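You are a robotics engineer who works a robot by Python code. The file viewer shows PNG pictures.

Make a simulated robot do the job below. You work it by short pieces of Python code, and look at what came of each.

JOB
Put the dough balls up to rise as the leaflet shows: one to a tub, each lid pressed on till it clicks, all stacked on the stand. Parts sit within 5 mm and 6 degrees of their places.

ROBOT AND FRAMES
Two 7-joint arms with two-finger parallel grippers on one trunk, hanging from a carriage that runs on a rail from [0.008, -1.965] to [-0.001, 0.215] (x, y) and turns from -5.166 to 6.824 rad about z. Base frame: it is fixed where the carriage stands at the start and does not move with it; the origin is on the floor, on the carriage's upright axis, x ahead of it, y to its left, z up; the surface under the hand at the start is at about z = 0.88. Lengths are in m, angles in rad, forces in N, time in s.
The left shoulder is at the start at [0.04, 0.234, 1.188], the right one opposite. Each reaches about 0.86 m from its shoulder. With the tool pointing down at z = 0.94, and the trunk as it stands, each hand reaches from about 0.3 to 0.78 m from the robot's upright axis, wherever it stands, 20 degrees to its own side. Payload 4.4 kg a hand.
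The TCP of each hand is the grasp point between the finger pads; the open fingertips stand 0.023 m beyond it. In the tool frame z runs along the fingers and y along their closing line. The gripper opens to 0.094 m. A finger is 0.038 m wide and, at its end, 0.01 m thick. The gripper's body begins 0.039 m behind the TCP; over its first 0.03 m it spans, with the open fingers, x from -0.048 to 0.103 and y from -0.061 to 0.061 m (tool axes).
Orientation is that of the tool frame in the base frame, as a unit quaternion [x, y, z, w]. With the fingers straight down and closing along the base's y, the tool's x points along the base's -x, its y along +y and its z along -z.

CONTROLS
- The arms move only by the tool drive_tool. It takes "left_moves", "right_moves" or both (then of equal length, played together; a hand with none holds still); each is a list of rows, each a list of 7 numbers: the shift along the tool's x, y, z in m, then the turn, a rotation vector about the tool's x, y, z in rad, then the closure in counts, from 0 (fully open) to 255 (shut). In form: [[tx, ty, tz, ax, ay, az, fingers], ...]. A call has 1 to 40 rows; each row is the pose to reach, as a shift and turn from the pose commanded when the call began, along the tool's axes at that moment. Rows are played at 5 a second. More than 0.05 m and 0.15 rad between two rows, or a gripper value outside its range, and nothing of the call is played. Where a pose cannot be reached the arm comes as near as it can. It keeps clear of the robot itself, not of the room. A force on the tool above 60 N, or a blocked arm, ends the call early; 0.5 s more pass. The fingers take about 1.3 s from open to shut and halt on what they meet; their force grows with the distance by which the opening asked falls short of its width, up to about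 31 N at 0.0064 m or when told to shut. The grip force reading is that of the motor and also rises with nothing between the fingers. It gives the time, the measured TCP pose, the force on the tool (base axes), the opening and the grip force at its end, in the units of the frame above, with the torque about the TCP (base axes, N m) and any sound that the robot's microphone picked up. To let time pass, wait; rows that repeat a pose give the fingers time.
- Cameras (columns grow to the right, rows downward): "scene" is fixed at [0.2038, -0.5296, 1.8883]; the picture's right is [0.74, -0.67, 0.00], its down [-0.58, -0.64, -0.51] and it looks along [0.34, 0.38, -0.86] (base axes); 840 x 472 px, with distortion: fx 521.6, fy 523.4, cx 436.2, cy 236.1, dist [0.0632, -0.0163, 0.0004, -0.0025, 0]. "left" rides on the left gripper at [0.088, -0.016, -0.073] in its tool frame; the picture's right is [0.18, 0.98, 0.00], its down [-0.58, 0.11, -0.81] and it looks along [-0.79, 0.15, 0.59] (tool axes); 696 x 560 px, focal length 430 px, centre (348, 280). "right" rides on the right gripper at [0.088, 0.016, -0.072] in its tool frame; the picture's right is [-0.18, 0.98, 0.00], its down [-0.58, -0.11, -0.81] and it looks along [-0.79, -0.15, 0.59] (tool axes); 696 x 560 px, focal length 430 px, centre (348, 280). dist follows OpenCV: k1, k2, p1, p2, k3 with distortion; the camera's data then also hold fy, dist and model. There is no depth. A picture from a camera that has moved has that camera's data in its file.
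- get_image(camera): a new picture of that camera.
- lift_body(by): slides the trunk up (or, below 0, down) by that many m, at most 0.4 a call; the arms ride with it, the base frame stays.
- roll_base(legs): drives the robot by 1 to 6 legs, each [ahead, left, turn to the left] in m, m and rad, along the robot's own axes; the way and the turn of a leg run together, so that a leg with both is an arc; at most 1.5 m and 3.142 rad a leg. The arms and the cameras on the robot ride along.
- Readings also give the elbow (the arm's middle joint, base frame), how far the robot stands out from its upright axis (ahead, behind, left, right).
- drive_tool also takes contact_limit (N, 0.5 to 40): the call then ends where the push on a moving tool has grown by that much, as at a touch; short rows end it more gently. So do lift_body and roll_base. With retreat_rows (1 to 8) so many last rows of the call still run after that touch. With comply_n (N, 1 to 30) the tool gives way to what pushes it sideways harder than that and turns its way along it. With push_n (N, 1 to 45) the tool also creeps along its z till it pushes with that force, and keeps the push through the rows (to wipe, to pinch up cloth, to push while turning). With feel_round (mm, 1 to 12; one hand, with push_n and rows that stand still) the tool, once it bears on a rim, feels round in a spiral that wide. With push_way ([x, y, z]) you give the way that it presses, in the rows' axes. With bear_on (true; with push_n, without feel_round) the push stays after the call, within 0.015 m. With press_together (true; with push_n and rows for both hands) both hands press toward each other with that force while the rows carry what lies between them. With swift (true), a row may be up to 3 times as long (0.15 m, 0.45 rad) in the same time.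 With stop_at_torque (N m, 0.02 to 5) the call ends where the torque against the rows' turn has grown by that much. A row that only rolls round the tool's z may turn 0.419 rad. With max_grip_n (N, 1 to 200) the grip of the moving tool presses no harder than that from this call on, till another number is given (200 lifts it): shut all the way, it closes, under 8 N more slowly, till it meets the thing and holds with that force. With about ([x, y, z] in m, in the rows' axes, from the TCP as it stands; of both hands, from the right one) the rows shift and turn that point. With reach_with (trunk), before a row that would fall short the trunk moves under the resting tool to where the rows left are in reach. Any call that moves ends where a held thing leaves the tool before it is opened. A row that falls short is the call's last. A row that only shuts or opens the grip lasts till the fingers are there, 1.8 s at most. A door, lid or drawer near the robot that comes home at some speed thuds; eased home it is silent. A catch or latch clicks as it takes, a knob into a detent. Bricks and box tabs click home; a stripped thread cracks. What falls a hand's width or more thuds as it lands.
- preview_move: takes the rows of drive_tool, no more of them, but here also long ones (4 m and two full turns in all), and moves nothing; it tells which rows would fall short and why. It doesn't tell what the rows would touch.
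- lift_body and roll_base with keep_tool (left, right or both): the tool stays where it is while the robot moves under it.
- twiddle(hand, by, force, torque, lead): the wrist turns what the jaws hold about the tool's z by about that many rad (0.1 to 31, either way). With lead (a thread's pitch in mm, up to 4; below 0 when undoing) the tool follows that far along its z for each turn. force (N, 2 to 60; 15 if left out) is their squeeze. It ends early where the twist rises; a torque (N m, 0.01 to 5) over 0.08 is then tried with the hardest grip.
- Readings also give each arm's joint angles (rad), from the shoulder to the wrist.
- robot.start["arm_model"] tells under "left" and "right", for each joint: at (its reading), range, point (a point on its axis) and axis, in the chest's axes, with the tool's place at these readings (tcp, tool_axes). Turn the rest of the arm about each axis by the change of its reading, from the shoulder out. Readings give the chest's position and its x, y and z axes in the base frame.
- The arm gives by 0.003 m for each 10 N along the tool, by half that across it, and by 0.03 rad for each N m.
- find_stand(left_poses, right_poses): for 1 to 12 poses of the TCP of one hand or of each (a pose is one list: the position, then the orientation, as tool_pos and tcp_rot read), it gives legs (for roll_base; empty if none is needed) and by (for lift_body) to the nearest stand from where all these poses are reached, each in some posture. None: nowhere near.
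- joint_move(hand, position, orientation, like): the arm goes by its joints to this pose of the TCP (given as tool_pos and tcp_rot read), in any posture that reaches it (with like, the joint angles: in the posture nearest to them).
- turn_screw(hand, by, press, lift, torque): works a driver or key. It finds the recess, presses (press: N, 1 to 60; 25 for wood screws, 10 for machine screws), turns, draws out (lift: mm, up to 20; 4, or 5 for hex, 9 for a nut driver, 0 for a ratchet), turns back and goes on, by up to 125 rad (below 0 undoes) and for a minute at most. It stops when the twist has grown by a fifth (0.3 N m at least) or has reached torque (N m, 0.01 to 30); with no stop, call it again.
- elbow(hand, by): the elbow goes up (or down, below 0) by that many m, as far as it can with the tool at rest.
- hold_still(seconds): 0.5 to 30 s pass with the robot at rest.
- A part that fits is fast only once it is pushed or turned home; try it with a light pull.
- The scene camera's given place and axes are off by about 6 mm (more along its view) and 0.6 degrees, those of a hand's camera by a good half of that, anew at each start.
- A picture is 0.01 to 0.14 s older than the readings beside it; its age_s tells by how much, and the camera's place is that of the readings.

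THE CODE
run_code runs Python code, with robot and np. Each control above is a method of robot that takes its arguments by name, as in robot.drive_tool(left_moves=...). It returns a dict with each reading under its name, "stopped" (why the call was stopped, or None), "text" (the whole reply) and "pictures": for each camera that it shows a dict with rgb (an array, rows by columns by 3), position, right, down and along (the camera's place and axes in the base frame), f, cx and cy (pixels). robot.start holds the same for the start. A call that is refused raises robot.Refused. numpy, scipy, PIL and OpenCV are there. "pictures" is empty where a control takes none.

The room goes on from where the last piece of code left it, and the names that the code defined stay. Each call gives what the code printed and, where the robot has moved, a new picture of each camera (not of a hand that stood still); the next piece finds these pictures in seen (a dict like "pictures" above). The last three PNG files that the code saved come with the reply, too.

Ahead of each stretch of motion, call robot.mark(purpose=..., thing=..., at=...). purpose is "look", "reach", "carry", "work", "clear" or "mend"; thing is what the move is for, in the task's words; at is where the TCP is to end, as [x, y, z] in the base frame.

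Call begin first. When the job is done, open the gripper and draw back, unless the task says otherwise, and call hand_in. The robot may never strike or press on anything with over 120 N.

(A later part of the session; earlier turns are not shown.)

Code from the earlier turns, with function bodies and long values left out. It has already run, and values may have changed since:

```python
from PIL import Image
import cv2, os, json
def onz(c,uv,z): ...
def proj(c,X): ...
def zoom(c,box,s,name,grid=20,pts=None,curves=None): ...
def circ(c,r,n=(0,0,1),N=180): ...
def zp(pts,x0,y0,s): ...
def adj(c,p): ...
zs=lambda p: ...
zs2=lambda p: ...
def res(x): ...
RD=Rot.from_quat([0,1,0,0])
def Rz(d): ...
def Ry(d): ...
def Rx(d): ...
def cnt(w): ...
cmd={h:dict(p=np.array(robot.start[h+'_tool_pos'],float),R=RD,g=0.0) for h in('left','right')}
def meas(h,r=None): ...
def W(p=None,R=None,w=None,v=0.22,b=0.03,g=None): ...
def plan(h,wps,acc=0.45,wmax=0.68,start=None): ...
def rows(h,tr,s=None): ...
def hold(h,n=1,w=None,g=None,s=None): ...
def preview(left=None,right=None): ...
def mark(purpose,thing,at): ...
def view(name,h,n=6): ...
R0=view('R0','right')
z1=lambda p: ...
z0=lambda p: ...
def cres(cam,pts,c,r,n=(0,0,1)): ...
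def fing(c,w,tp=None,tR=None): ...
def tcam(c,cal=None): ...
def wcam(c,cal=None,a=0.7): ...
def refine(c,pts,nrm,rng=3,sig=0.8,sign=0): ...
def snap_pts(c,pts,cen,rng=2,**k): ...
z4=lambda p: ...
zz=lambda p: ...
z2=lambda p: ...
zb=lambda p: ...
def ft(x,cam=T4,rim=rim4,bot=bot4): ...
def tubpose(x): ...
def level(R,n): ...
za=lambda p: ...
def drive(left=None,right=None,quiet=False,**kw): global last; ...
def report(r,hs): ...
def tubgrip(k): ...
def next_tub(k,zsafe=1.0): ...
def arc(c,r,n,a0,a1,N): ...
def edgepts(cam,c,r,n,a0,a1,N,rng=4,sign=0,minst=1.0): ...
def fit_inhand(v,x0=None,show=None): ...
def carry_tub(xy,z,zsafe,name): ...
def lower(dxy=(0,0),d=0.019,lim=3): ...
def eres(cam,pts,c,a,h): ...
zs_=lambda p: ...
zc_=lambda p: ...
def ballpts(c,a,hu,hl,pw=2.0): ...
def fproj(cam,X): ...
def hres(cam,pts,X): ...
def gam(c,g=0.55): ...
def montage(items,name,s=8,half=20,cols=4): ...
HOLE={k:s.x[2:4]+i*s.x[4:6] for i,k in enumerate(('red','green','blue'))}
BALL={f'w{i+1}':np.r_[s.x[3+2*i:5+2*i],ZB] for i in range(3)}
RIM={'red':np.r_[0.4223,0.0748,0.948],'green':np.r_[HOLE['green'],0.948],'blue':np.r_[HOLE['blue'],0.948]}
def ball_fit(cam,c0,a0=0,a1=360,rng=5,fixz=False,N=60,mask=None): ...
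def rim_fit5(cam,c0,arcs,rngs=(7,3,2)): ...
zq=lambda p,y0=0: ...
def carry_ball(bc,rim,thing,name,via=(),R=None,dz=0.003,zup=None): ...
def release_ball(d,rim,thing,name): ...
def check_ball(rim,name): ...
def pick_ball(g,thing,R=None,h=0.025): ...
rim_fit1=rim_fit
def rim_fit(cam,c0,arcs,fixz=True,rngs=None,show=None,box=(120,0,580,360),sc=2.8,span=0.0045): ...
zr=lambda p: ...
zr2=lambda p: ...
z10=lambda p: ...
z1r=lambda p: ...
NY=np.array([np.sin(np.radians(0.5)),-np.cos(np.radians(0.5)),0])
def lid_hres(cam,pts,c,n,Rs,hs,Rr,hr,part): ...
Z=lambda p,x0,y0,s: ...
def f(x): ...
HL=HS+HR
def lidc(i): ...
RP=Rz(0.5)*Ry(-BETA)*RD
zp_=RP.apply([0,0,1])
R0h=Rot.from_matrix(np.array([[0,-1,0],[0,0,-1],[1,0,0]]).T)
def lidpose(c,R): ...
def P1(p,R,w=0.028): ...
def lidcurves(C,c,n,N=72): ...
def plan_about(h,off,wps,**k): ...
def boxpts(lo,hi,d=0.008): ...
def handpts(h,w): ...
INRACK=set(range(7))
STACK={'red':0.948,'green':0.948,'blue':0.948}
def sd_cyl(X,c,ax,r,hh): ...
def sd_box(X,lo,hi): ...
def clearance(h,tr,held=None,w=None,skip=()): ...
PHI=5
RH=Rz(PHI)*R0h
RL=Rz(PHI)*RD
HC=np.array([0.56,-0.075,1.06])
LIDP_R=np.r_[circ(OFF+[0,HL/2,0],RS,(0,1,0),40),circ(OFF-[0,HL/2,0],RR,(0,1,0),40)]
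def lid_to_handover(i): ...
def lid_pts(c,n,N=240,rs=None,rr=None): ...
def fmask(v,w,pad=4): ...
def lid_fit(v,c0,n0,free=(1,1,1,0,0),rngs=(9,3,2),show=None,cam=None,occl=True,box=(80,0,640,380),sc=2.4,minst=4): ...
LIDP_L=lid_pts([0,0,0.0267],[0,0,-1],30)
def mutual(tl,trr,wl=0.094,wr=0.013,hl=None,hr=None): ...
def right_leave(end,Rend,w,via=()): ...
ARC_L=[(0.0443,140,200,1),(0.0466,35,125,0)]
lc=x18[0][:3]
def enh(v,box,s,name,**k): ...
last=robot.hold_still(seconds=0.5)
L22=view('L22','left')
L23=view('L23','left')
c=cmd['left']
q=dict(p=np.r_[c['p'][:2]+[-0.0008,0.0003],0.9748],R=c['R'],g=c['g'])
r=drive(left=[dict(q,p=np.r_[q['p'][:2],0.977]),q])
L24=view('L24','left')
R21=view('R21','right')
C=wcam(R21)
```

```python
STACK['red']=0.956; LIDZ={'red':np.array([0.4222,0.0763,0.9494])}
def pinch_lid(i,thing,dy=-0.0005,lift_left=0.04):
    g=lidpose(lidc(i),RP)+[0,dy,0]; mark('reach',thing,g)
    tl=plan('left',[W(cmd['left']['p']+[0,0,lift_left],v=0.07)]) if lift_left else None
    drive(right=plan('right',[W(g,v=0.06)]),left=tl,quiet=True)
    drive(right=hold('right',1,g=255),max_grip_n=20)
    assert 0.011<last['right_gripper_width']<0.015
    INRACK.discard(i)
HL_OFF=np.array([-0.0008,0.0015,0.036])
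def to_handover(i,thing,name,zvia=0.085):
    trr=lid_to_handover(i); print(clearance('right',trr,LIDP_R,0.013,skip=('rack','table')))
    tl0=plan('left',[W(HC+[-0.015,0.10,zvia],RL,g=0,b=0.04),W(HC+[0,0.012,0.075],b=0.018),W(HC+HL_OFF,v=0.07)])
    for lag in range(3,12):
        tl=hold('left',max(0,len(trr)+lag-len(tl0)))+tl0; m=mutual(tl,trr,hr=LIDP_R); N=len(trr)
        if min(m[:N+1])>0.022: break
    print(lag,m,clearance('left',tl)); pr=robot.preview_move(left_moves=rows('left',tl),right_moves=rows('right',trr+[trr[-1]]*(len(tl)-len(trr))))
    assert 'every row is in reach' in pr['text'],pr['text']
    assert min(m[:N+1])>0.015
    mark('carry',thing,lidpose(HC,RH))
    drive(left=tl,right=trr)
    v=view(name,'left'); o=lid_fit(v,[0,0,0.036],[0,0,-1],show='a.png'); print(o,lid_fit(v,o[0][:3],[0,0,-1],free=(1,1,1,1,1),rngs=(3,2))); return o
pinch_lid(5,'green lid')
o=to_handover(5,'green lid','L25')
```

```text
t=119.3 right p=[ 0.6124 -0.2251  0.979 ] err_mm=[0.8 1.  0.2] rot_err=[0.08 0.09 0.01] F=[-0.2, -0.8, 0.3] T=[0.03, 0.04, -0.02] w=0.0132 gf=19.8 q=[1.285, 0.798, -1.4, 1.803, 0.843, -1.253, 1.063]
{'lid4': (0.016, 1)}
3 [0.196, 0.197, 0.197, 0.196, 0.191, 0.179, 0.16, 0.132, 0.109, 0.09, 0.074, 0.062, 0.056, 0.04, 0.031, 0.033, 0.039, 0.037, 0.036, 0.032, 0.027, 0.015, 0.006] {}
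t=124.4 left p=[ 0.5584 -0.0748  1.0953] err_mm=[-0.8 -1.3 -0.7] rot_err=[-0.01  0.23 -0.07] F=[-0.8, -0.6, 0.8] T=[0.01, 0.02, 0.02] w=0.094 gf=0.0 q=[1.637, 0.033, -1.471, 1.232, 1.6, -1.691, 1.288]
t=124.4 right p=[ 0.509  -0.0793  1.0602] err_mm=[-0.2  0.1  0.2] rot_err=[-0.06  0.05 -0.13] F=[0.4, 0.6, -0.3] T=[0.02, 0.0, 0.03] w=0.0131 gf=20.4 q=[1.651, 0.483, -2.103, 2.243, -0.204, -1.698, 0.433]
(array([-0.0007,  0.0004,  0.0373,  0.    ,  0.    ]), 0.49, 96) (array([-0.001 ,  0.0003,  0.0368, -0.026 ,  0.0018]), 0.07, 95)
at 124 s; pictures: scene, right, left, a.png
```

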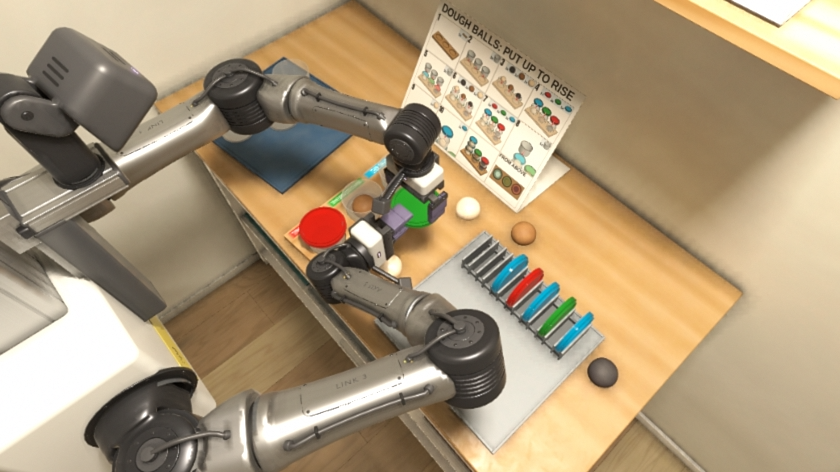

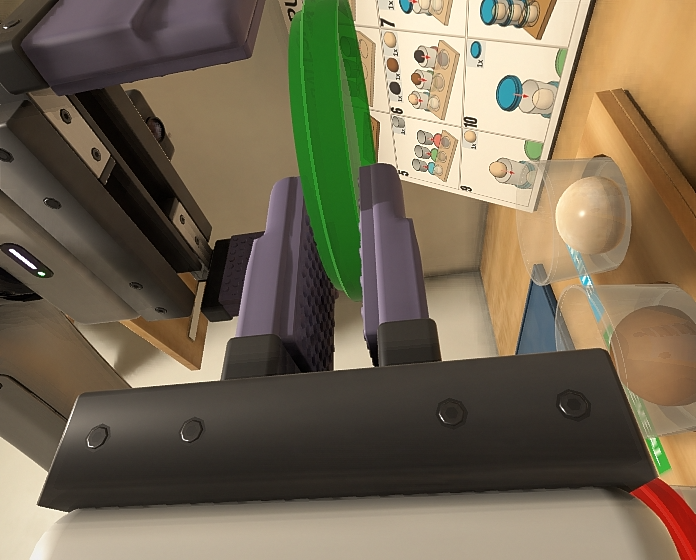

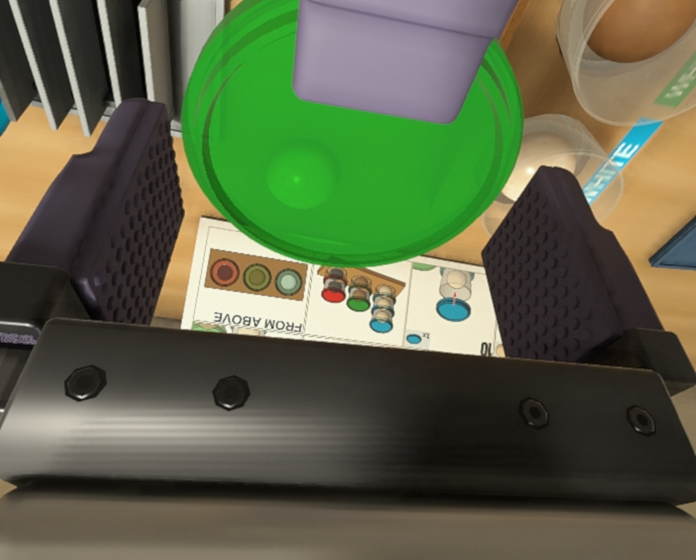

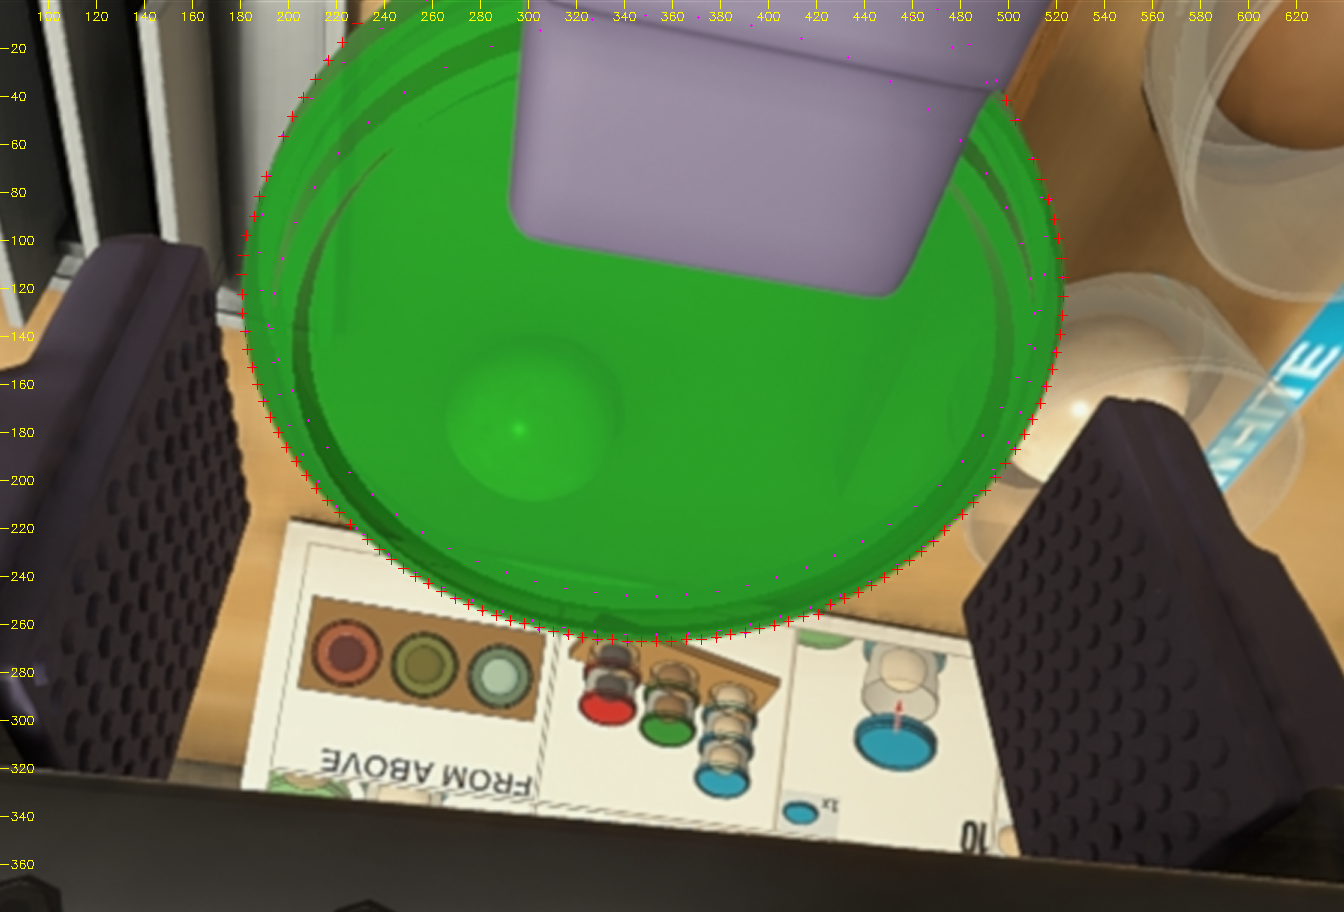

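```python
def take_lid(o,thing):
    x=o[0]; c=cmd['left']; assert np.hypot(x[0],x[1])<0.004 and o[1]<0.8
    p1=c['p']+c['R'].apply([x[0],x[1],0.003]); p=c['p']+c['R'].apply([x[0],x[1],x[2]-0.0254])
    mark('reach',thing,p)
    r=drive(left=plan('left',[W(p1,v=0.012,b=0.001),W(p,v=0.012)]),contact_limit=3.5)
    v=view('tmp','left',3); o=lid_fit(v,[0,0,0.0265],[0,0,-1],rngs=(5,3,2)); print(o)
    assert o[0][2]<0.028 and abs(o[0][1])<0.0015
    drive(left=hold('left',1,g=255),max_grip_n=20)
    assert 0.088<last['left_gripper_width']<0.0915
def carry_lid(rim,thing,name,rend,Rend,rw,lookoff=(-0.012,-0.085,0.062),via=(),lag=6):
    look=rim+lookoff; trr=right_leave(rend,Rend,rw,via); p=cmd['left']['p']
    wps=[W(look,v=0.15)]
    if look[0]<p[0]-0.08: wps=[W(np.r_[look[:2]+[0.08,0.02],max(look[2]+0.01,1.06)],b=0.04)]+wps
    tl=hold('left',lag)+plan('left',wps)
    m=mutual(tl,trr,0.09,0.028,LIDP_L); print(clearance('right',trr),clearance('left',tl,LIDP_L),m)
    N=max(len(tl),len(trr)); pr=robot.preview_move(left_moves=rows('left',tl+[tl[-1]]*(N-len(tl))),right_moves=rows('right',trr+[trr[-1]]*(N-len(trr))))
    assert min(m[3:])>0.011 and 'every row is in reach' in pr['text'],pr['text']
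    mark('clear',thing,cmd['right']['p']-RH.apply([0,0,0.036]))
    drive(right=hold('right',1,w=0.028),quiet=True)
    mark('carry',thing,rim+[0,0,0.027])
    drive(left=tl,right=trr)
    v=view(name,'left'); x=lid_fit(v,[0,0,0.0263],[0,0,-1],free=(1,1,1,1,1),rngs=(5,3,2)); print('lid in hand',x)
    C=wcam(v); o=rim_fit1(C,rim,ARC_L,True,rngs=(5,2.5,2),show='a.png',box=(380,0,696,260),sc=4); print('rim',o,rim_fit1(C,o[0],ARC_L,False,rngs=(2.5,2)))
    return x[0][:3],o[0],C
take_lid(o,'green lid')
lc,rimw,C=carry_lid(RIM['green'],'green lid','L26',lidpose(lidc(4),RP)-zp_*0.04,RP,0.028)
```

```text
t=125.9 left p=[ 0.5603 -0.0742  1.0836] err_mm=[ 0.4 -1.1 -0.5] rot_err=[-0.01  0.23 -0.07] F=[0.6, 0.1, 1.1] T=[0.01, 0.06, -0.01] w=0.094 gf=0.0 q=[1.63, 0.038, -1.497, 1.239, 1.604, -1.663, 1.288]
(array([-0.0001, -0.0005,  0.0267,  0.    ,  0.    ]), 0.48, 70)
t=126.9 left p=[ 0.5605 -0.0744  1.0837] err_mm=[ 0.6 -1.3 -0.4] rot_err=[-0.    0.11 -0.3 ] F=[0.0, -0.2, 3.5] T=[-0.05, 0.02, 0.0] w=0.0899 gf=18.1 q=[1.63, 0.038, -1.497, 1.237, 1.606, -1.663, 1.286]
{'lid3': (0.02, 18), 'lid4': (0.02, 18)} {'green': (0.029, 11)} [0.005, 0.009, 0.018, 0.029, 0.021, 0.018, 0.027, 0.042, 0.047, 0.047, 0.053, 0.064, 0.075, 0.088, 0.103, 0.119, 0.136, 0.143, 0.145]
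t=132.2 left p=[ 0.5202 -0.      1.0083] err_mm=[-1.1  0.4 -1.6] rot_err=[-0.    0.11 -0.3 ] F=[0.1, 1.4, 0.3] T=[-0.01, -0.01, -0.02] w=0.0899 gf=17.9 q=[1.522, 0.276, -1.553, 1.59, 1.527, -1.578, 1.398]
t=132.2 right p=[ 0.5885 -0.2672  1.0113] err_mm=[-0.5  0.8 -0.2] rot_err=[ 0.29 -0.27 -0.29] F=[-0.8, 1.1, 0.0] T=[0.0, 0.02, -0.01] w=0.0278 gf=0.0 q=[1.382, 0.937, -1.45, 1.904, 0.935, -1.234, 1.045]
lid in hand (array([-0.    , -0.    ,  0.0262, -0.0382,  0.0007]), 0.02, 71)
rim (array([0.5342, 0.0851, 0.9479]), 0.01, 39) (array([0.5346, 0.0862, 0.9468]), 0.12, 40)
at 132 s; pictures: scene, right, left, a.png
```

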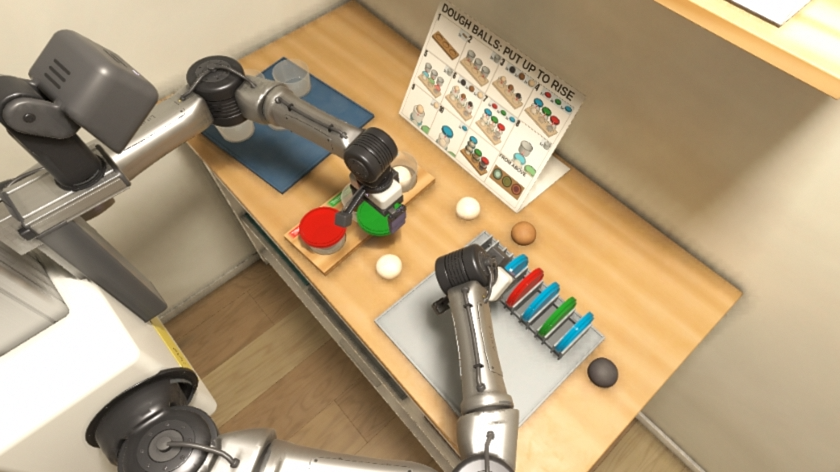

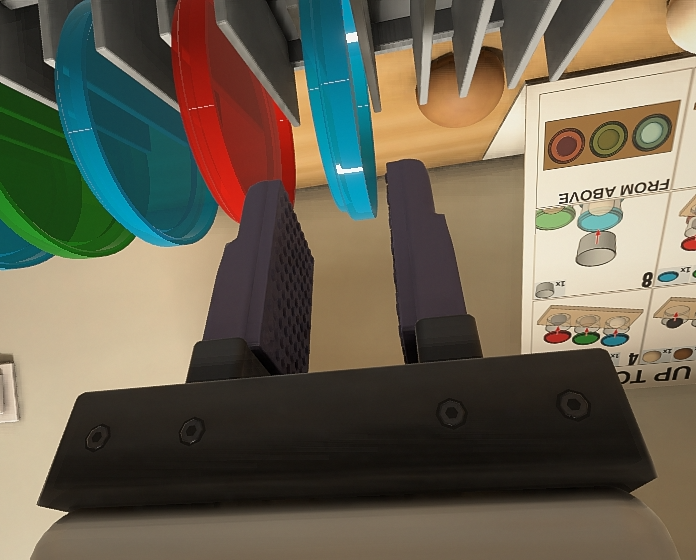

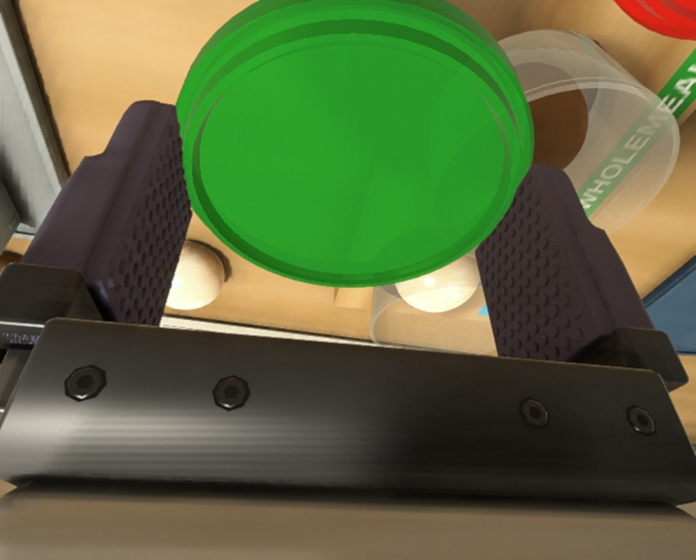

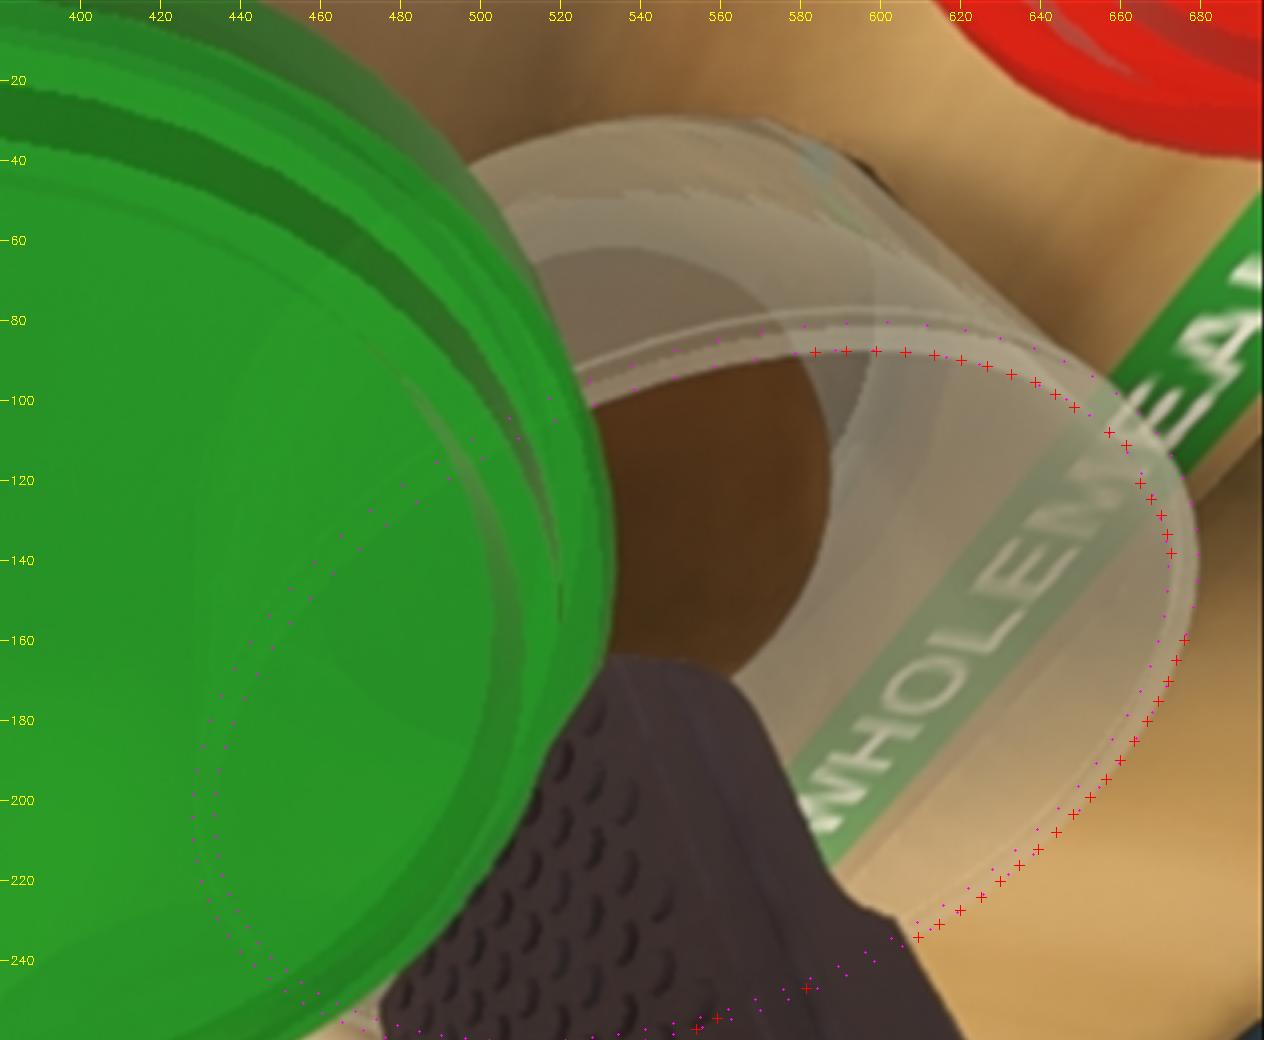

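```python
def over_rim(lc,rimw,C,name):
    tgt=np.r_[rimw[:2]-RL.apply(lc)[:2],rimw[2]+0.004+HL/2+lc[2]]+np.r_[(cmd['left']['p']-C['P'])[:2]*0.5,0]
    drive(left=plan('left',[W(tgt+[0,-0.004,0.014],v=0.12,b=0.012),W(tgt,v=0.04)]))
    v=view(name,'left',10); C=wcam(v); print('lid world',C['P']+C['Rt'].apply(lc))
    enh(v,(150,0,560,300),3,'c.png',curves=[proj(C,circ(rimw,0.0466,N=60))]); return v
v=over_rim(lc,rimw,C,'L27')
zoom(v,(150,0,560,300),3,'b.png')
```

```text
t=134.0 left p=[0.5335 0.0845 0.9846] err_mm=[-0.8 -0.5 -0.1] rot_err=[-0.    0.11 -0.3 ] F=[0.3, 0.0, 0.4] T=[0.0, -0.02, 0.01] w=0.0899 gf=18.1 q=[1.492, 0.469, -1.578, 1.663, 1.499, -1.536, 1.279]
lid world [0.5341 0.0848 0.9585]
at 134 s; pictures: scene, left, c.png, b.png
```

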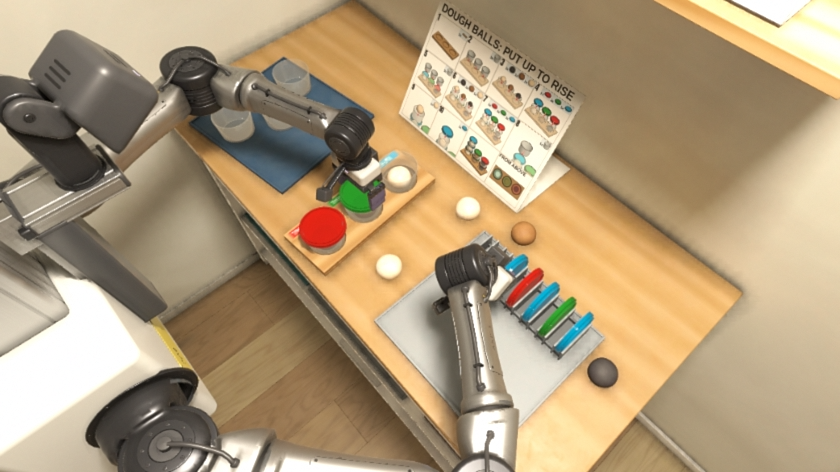

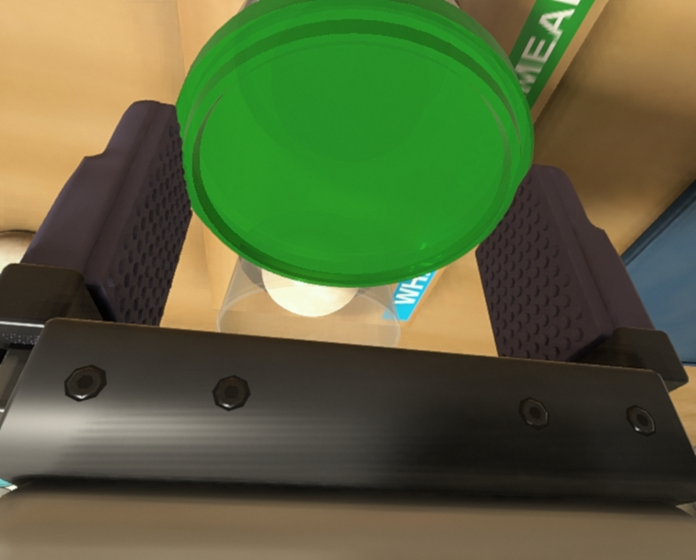

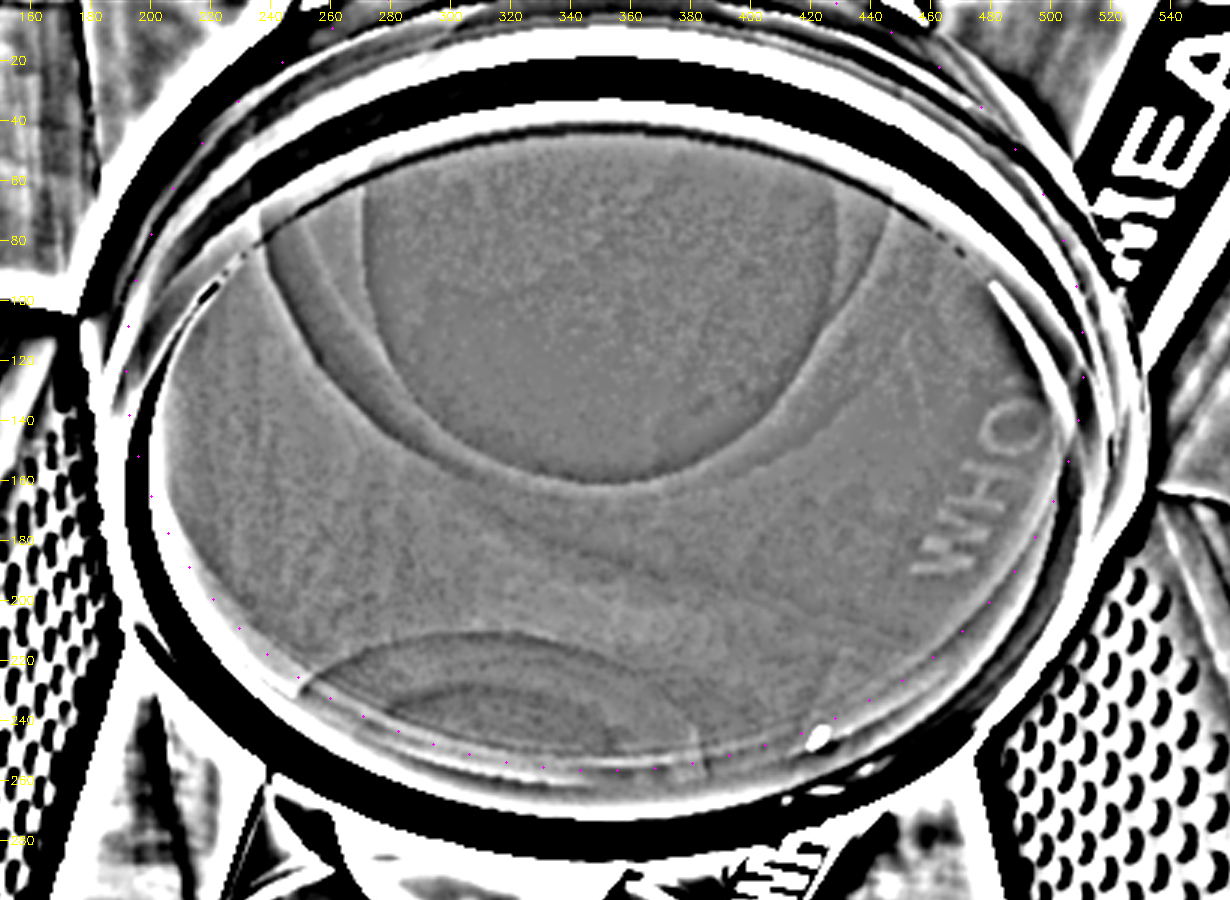

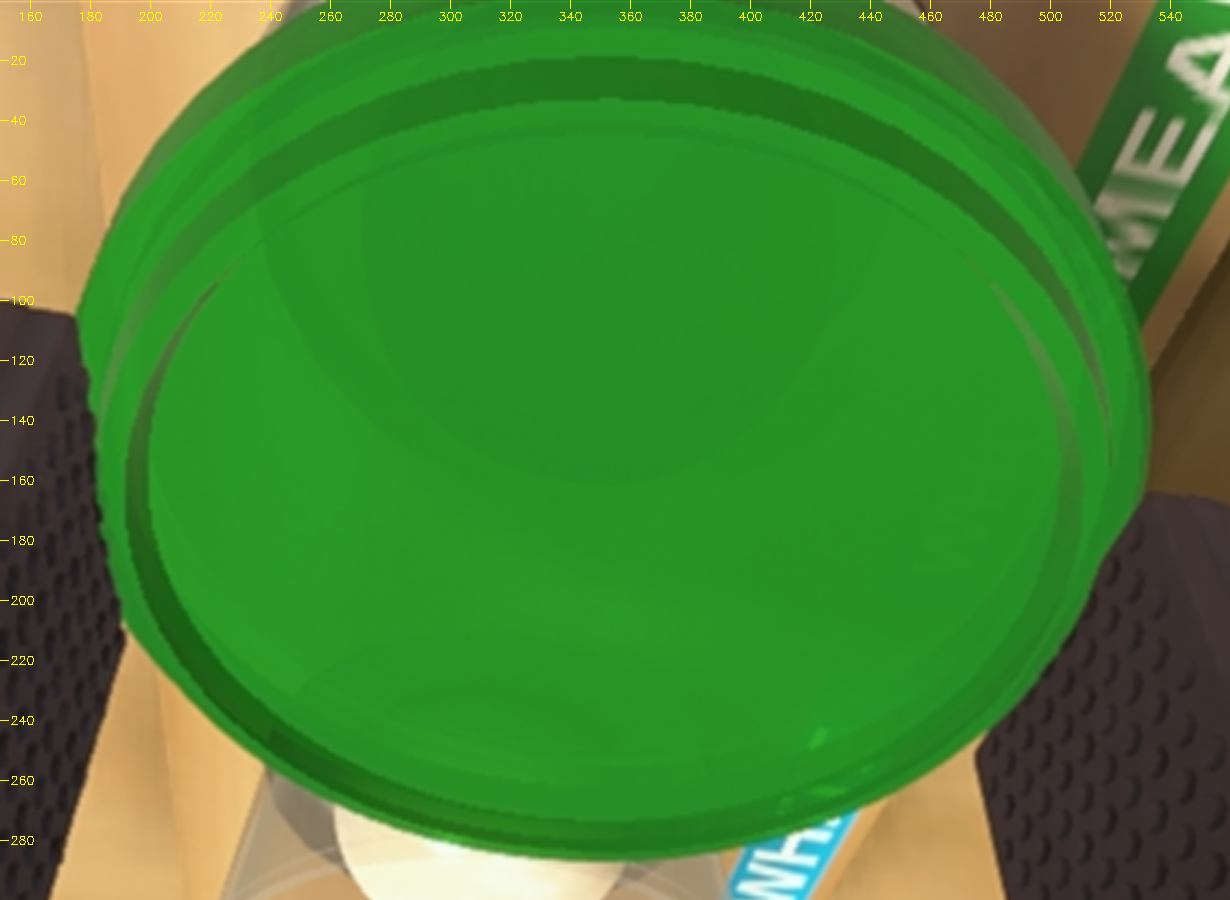

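```python
def mf(r,h='left'): return [l for l in r['text'].split('\n') if h+'_mean' in l]
def press_lid(rimw,lc,thing,shift=(0,0)):
    p=cmd['left']['p'].copy(); zhome=rimw[2]+0.0272
    mark('work',thing,np.r_[p[:2],zhome])
    r=drive(left=plan('left',[W(p-[0,0,0.014],v=0.008)]),contact_limit=4); snapd='snap' in r['text']
    z=last['left_tool_pos'][2]; print('z over home mm',round((z-zhome)*1e3,1),'snap',snapd)
    if z-zhome>0.0035: print('NOT DOWN'); return False
    c=cmd['left']; z0=min(c['p'][2],zhome+0.0005); Q=lambda dz,s=(0,0):dict(p=np.r_[c['p'][:2]+s,z0+dz],R=c['R'],g=c['g'])
    r=drive(left=[Q(-0.003),Q(-0.0062),Q(-0.0062),Q(-0.0062)]); print(mf(r)); snapd|='snap' in r['text']
    va=view('pa','left',8); xa=lid_fit(va,lc,[0,0,-1],free=(1,1,1,1,1),rngs=(4,2)); print('pressed',xa)
    r=drive(left=[Q(-0.002),Q(0.002),Q(0.0042,shift),Q(0.0042,shift)])
    vb=view('pb','left',8); xb=lid_fit(vb,lc,[0,0,-1],free=(1,1,1,1,1),rngs=(4,2)); print('lifted',xb)
    enh(va,(180,20,530,280),2,'_a.png'); enh(vb,(180,20,530,280),2,'_b.png')
    Image.fromarray(np.hstack([np.array(Image.open('_a.png')),np.array(Image.open('_b.png'))])).save('b.png'); os.remove('_a.png'); os.remove('_b.png')
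    global Z0; Z0=z0; return snapd
print(press_lid(rimw,lc,'green lid'))
```

```text
t=135.9 left p=[0.5351 0.0846 0.9761] err_mm=[ 0.8 -0.4  0. ] rot_err=[ 0.11  0.   -0.3 ] F=[-0.1, -0.2, -0.4] T=[0.01, -0.04, -0.02] w=0.0899 gf=17.7 q=[1.478, 0.468, -1.583, 1.66, 1.485, -1.527, 1.278]
   >> heard: snap / stopped in row 7 (left hand): the force on the tool changed by as much as was asked; the commanded pose now lies on the row's line, as far along as the tool got
z over home mm 1.0 snap True
t=136.8 left p=[0.5355 0.0845 0.9757] err_mm=[ 1.2 -0.5  6.3] rot_err=[ 0.    0.   -0.41] F=[-2.8, 0.9, 12.9] T=[0.1, 0.07, 0.02] w=0.0899 gf=18.1 q=[1.475, 0.466, -1.581, 1.66, 1.484, -1.527, 1.278]
['left_mean force: [-3.01, 1.16, 12.82]']
pressed (array([-0.0002, -0.    ,  0.0262, -0.0062,  0.0023]), 0.02, 71)
t=137.7 left p=[0.5345 0.0832 0.9802] err_mm=[ 0.2 -1.8  0.4] rot_err=[-0.    0.11 -0.3 ] F=[-0.1, -0.6, -0.3] T=[0.01, 0.0, -0.02] w=0.0899 gf=18.1 q=[1.482, 0.468, -1.576, 1.662, 1.491, -1.534, 1.278]
lifted (array([-0.0002, -0.    ,  0.0262, -0.0032,  0.0025]), 0.04, 71)
True
at 138 s; pictures: scene, left, b.png
```

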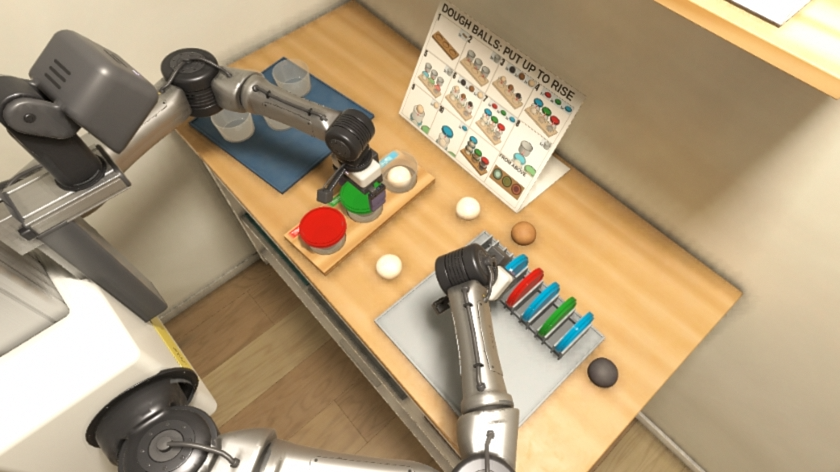

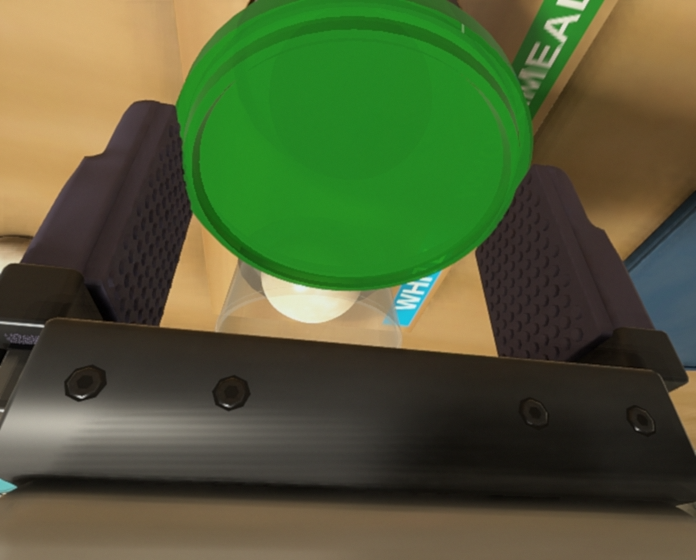

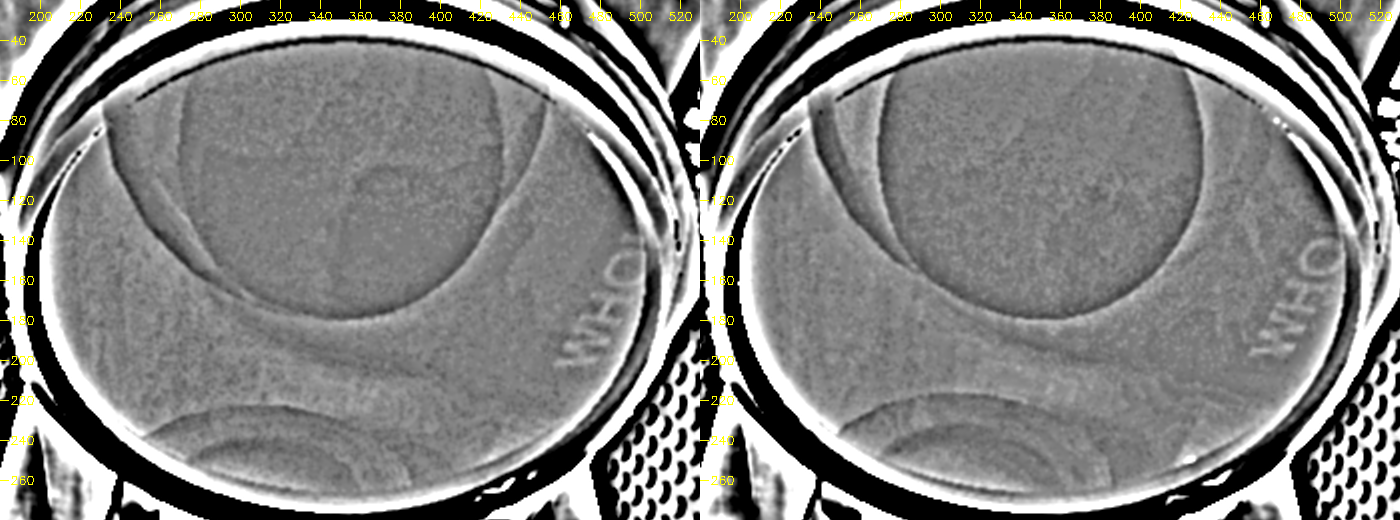

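```python
def set_down(key,thing,lc,shift=(0,0)):
    c=cmd['left']; q=dict(p=np.r_[c['p'][:2]+shift,Z0-0.0003],R=c['R'],g=c['g'])
    drive(left=[dict(q,p=np.r_[q['p'][:2],Z0+0.002]),q],quiet=True)
    mark('clear',thing,q['p']+[0,0,0.04])
    drive(left=hold('left',1,g=0),max_grip_n=200)
    v=view('tmp','left',4); x=lid_fit(v,lc,[0,0,-1],free=(1,1,1,1,1),rngs=(5,2)); C=wcam(v,a=.5); LIDZ[key]=C['P']+C['Rt'].apply(x[0][:3]); STACK[key]=LIDZ[key][2]+HL/2
    print('lid rests at',LIDZ[key],'off place mm',np.round((LIDZ[key][:2]-HOLE[key])*1e3,1),'tilt',np.round(np.degrees(x[0][3:]),1))
set_down('green','green lid',lc,(-0.0005,0.0005))
RH=Rz(PHI)*Ry(-1.5)*R0h
v=view('tmp','right',3); zoom(v,(200,0,460,260),3,'b.png',curves=lidcurves(wcam(v),lidc(4),NY))
pinch_lid(4,'blue lid',dy=-0.0003)
o=to_handover(4,'blue lid','L28')
```

```text
t=139.2 left p=[0.5336 0.0845 0.9749] err_mm=[-0.2 -1.  -0.4] rot_err=[ 0.   0.  -0.3] F=[0.5, 0.8, -0.1] T=[0.0, -0.01, 0.04] w=0.0941 gf=0.1 q=[1.475, 0.471, -1.578, 1.665, 1.484, -1.529, 1.279]
lid rests at [0.5338 0.085  0.9486] off place mm [ 0.4 -0.1] tilt [0.  0.1]
t=141.6 right p=[ 0.6119 -0.2679  0.9786] err_mm=[-0.   0.2 -0.2] rot_err=[ 0.15 -0.27 -0.21] F=[0.1, 0.6, -0.4] T=[0.03, -0.01, 0.03] w=0.0131 gf=20.4 q=[1.332, 0.888, -1.463, 1.799, 0.895, -1.166, 1.019]
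{'lid3': (0.015, 0)}
3 [0.233, 0.232, 0.232, 0.232, 0.228, 0.215, 0.195, 0.169, 0.15, 0.13, 0.112, 0.098, 0.089, 0.078, 0.069, 0.06, 0.042, 0.038, 0.037, 0.033, 0.027, 0.014, 0.006] {}
t=146.7 left p=[ 0.559  -0.0747  1.0956] err_mm=[-0.2 -1.2 -0.4] rot_err=[ 0.11  0.12 -0.3 ] F=[0.5, -0.3, 0.0] T=[-0.01, -0.05, 0.02] w=0.0941 gf=0.0 q=[1.655, 0.033, -1.492, 1.23, 1.625, -1.677, 1.286]
t=146.7 right p=[ 0.5091 -0.0793  1.0581] err_mm=[-0.1  0.1 -0.6] rot_err=[ 0.07 -0.33 -0.18] F=[-0.6, 0.6, 0.3] T=[0.03, 0.03, 0.05] w=0.013 gf=20.0 q=[1.669, 0.466, -2.14, 2.236, -0.23, -1.723, 0.466]
(array([-0.0008, -0.    ,  0.0367,  0.    ,  0.    ]), 0.46, 94) (array([-0.0006,  0.0001,  0.0371,  0.0202,  0.0008]), 0.24, 94)
at 147 s; pictures: scene, right, left, b.png, a.png
```

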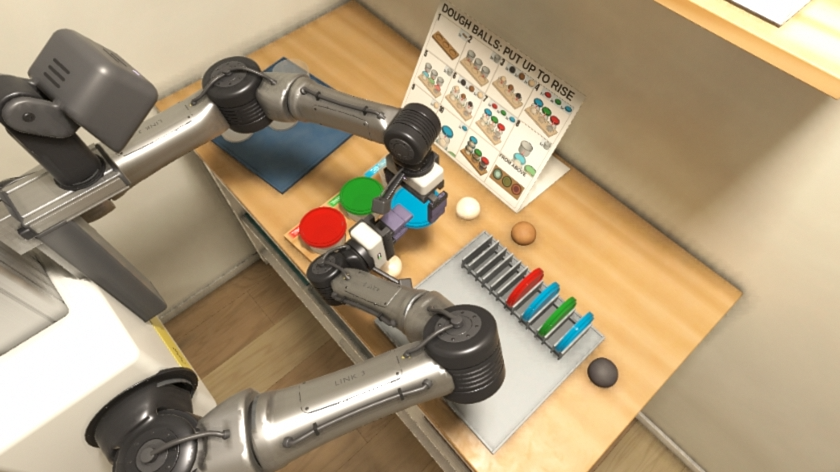

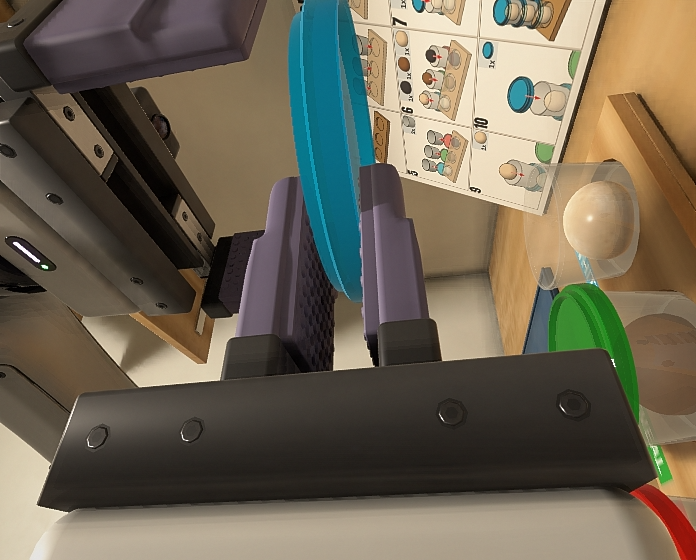

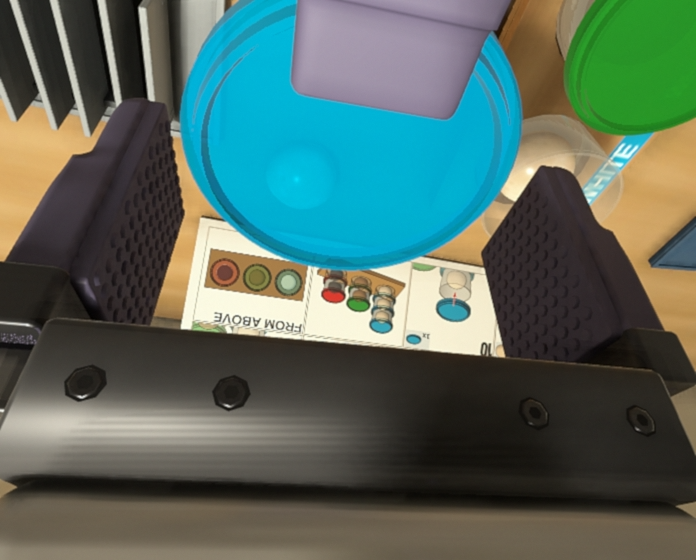

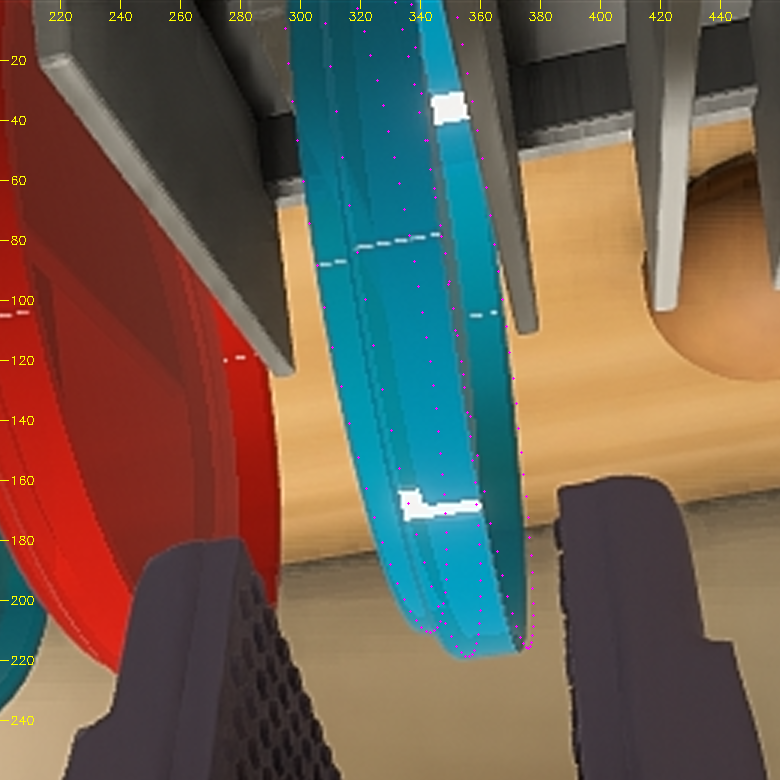

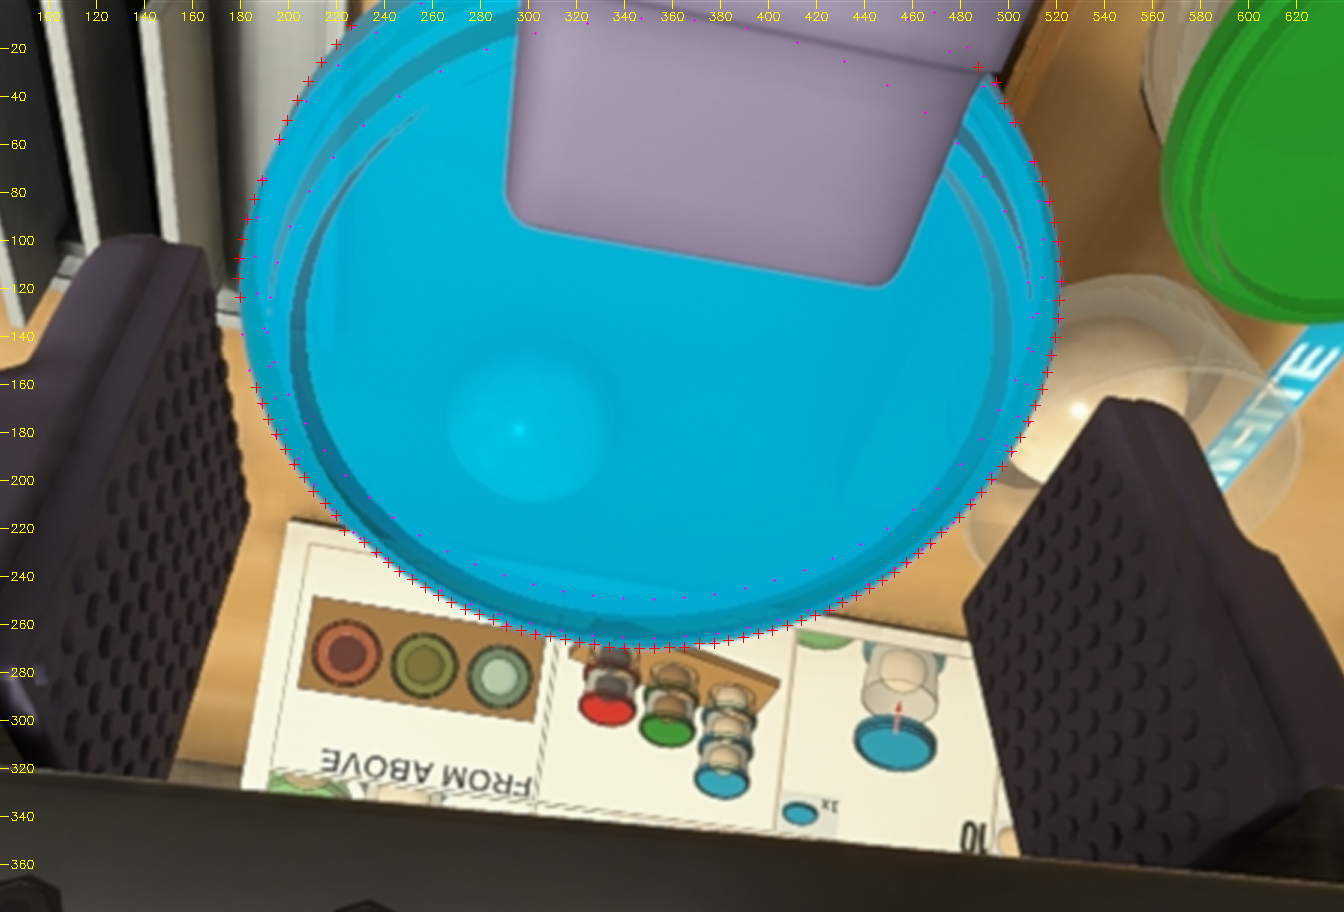

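```python
print('tray edge',onz(wcam(R0),[(195,0),(268,197)],0.889))
take_lid(o,'blue lid')
RB1=Rz(80)*RD
via=[W((0.58,-0.42,1.07),Rz(80)*Rx(15)*RD,b=0.05)]
lc,rimw,C=carry_lid(RIM['blue'],'blue lid','L29',np.array([0.638,-0.53,1.01]),RB1,0.074,via=via)
R22=view('R22','right'); Cr=wcam(R22); ob=ball_fit(Cr,BALL['d1'],rng=8,fixz=True); print(ob[:2],ball_fit(Cr,ob[0])[:2])
```

```text
tray edge [[ 0.5022 -0.4662  0.889 ]
 [ 0.6772 -0.4769  0.889 ]]
t=148.0 left p=[ 0.5601 -0.0746  1.0844] err_mm=[ 0.1 -1.2 -0.3] rot_err=[ 0.11  0.   -0.3 ] F=[0.3, 0.3, 0.8] T=[0.03, -0.04, -0.02] w=0.0941 gf=0.0 q=[1.637, 0.035, -1.499, 1.232, 1.611, -1.663, 1.285]
(array([ 0.0009, -0.0004,  0.0255,  0.    ,  0.    ]), 0.48, 69)
t=149.0 left p=[ 0.5601 -0.0748  1.0848] err_mm=[ 0.1 -1.4  0.1] rot_err=[ 0.    0.   -0.19] F=[0.2, -0.6, 1.0] T=[-0.04, -0.01, 0.02] w=0.0898 gf=18.6 q=[1.637, 0.035, -1.501, 1.232, 1.609, -1.663, 1.285]
{} {'blue': (0.029, 12)} [0.007, 0.009, 0.018, 0.029, 0.024, 0.023, 0.042, 0.072, 0.101, 0.135, 0.171, 0.203, 0.224, 0.24, 0.258, 0.275, 0.292, 0.309, 0.333, 0.363, 0.393, 0.411, 0.418]
t=154.9 left p=[0.6316 0.0089 1.0086] err_mm=[-0.6 -0.5 -1.4] rot_err=[ 0.    0.   -0.19] F=[-0.4, 0.5, 0.0] T=[-0.01, -0.01, 0.03] w=0.0898 gf=17.9 q=[1.538, 0.134, -1.557, 1.077, 1.538, -1.566, 1.026]
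t=154.9 right p=[ 0.6367 -0.529   1.0097] err_mm=[-1.3  1.  -0.3] rot_err=[ 0.24 -0.1   0.02] F=[0.1, 0.2, 0.7] T=[0.03, 0.02, -0.01] w=0.0744 gf=0.0 q=[1.761, 0.803, -2.103, 0.829, 1.944, -1.375, -1.443]
lid in hand (array([0.0008, 0.0001, 0.0262, 0.0129, 0.0022]), 0.03, 70)
rim (array([0.6457, 0.0955, 0.948 ]), 0.22, 42) (array([0.6459, 0.0962, 0.9474]), 0.19, 42)
(array([ 0.6416, -0.5175,  0.8923]), np.float64(0.5560991898178496)) (array([ 0.6419, -0.5167,  0.8907]), np.float64(0.3358616788462863))
at 155 s; pictures: scene, right, left, a.png
```

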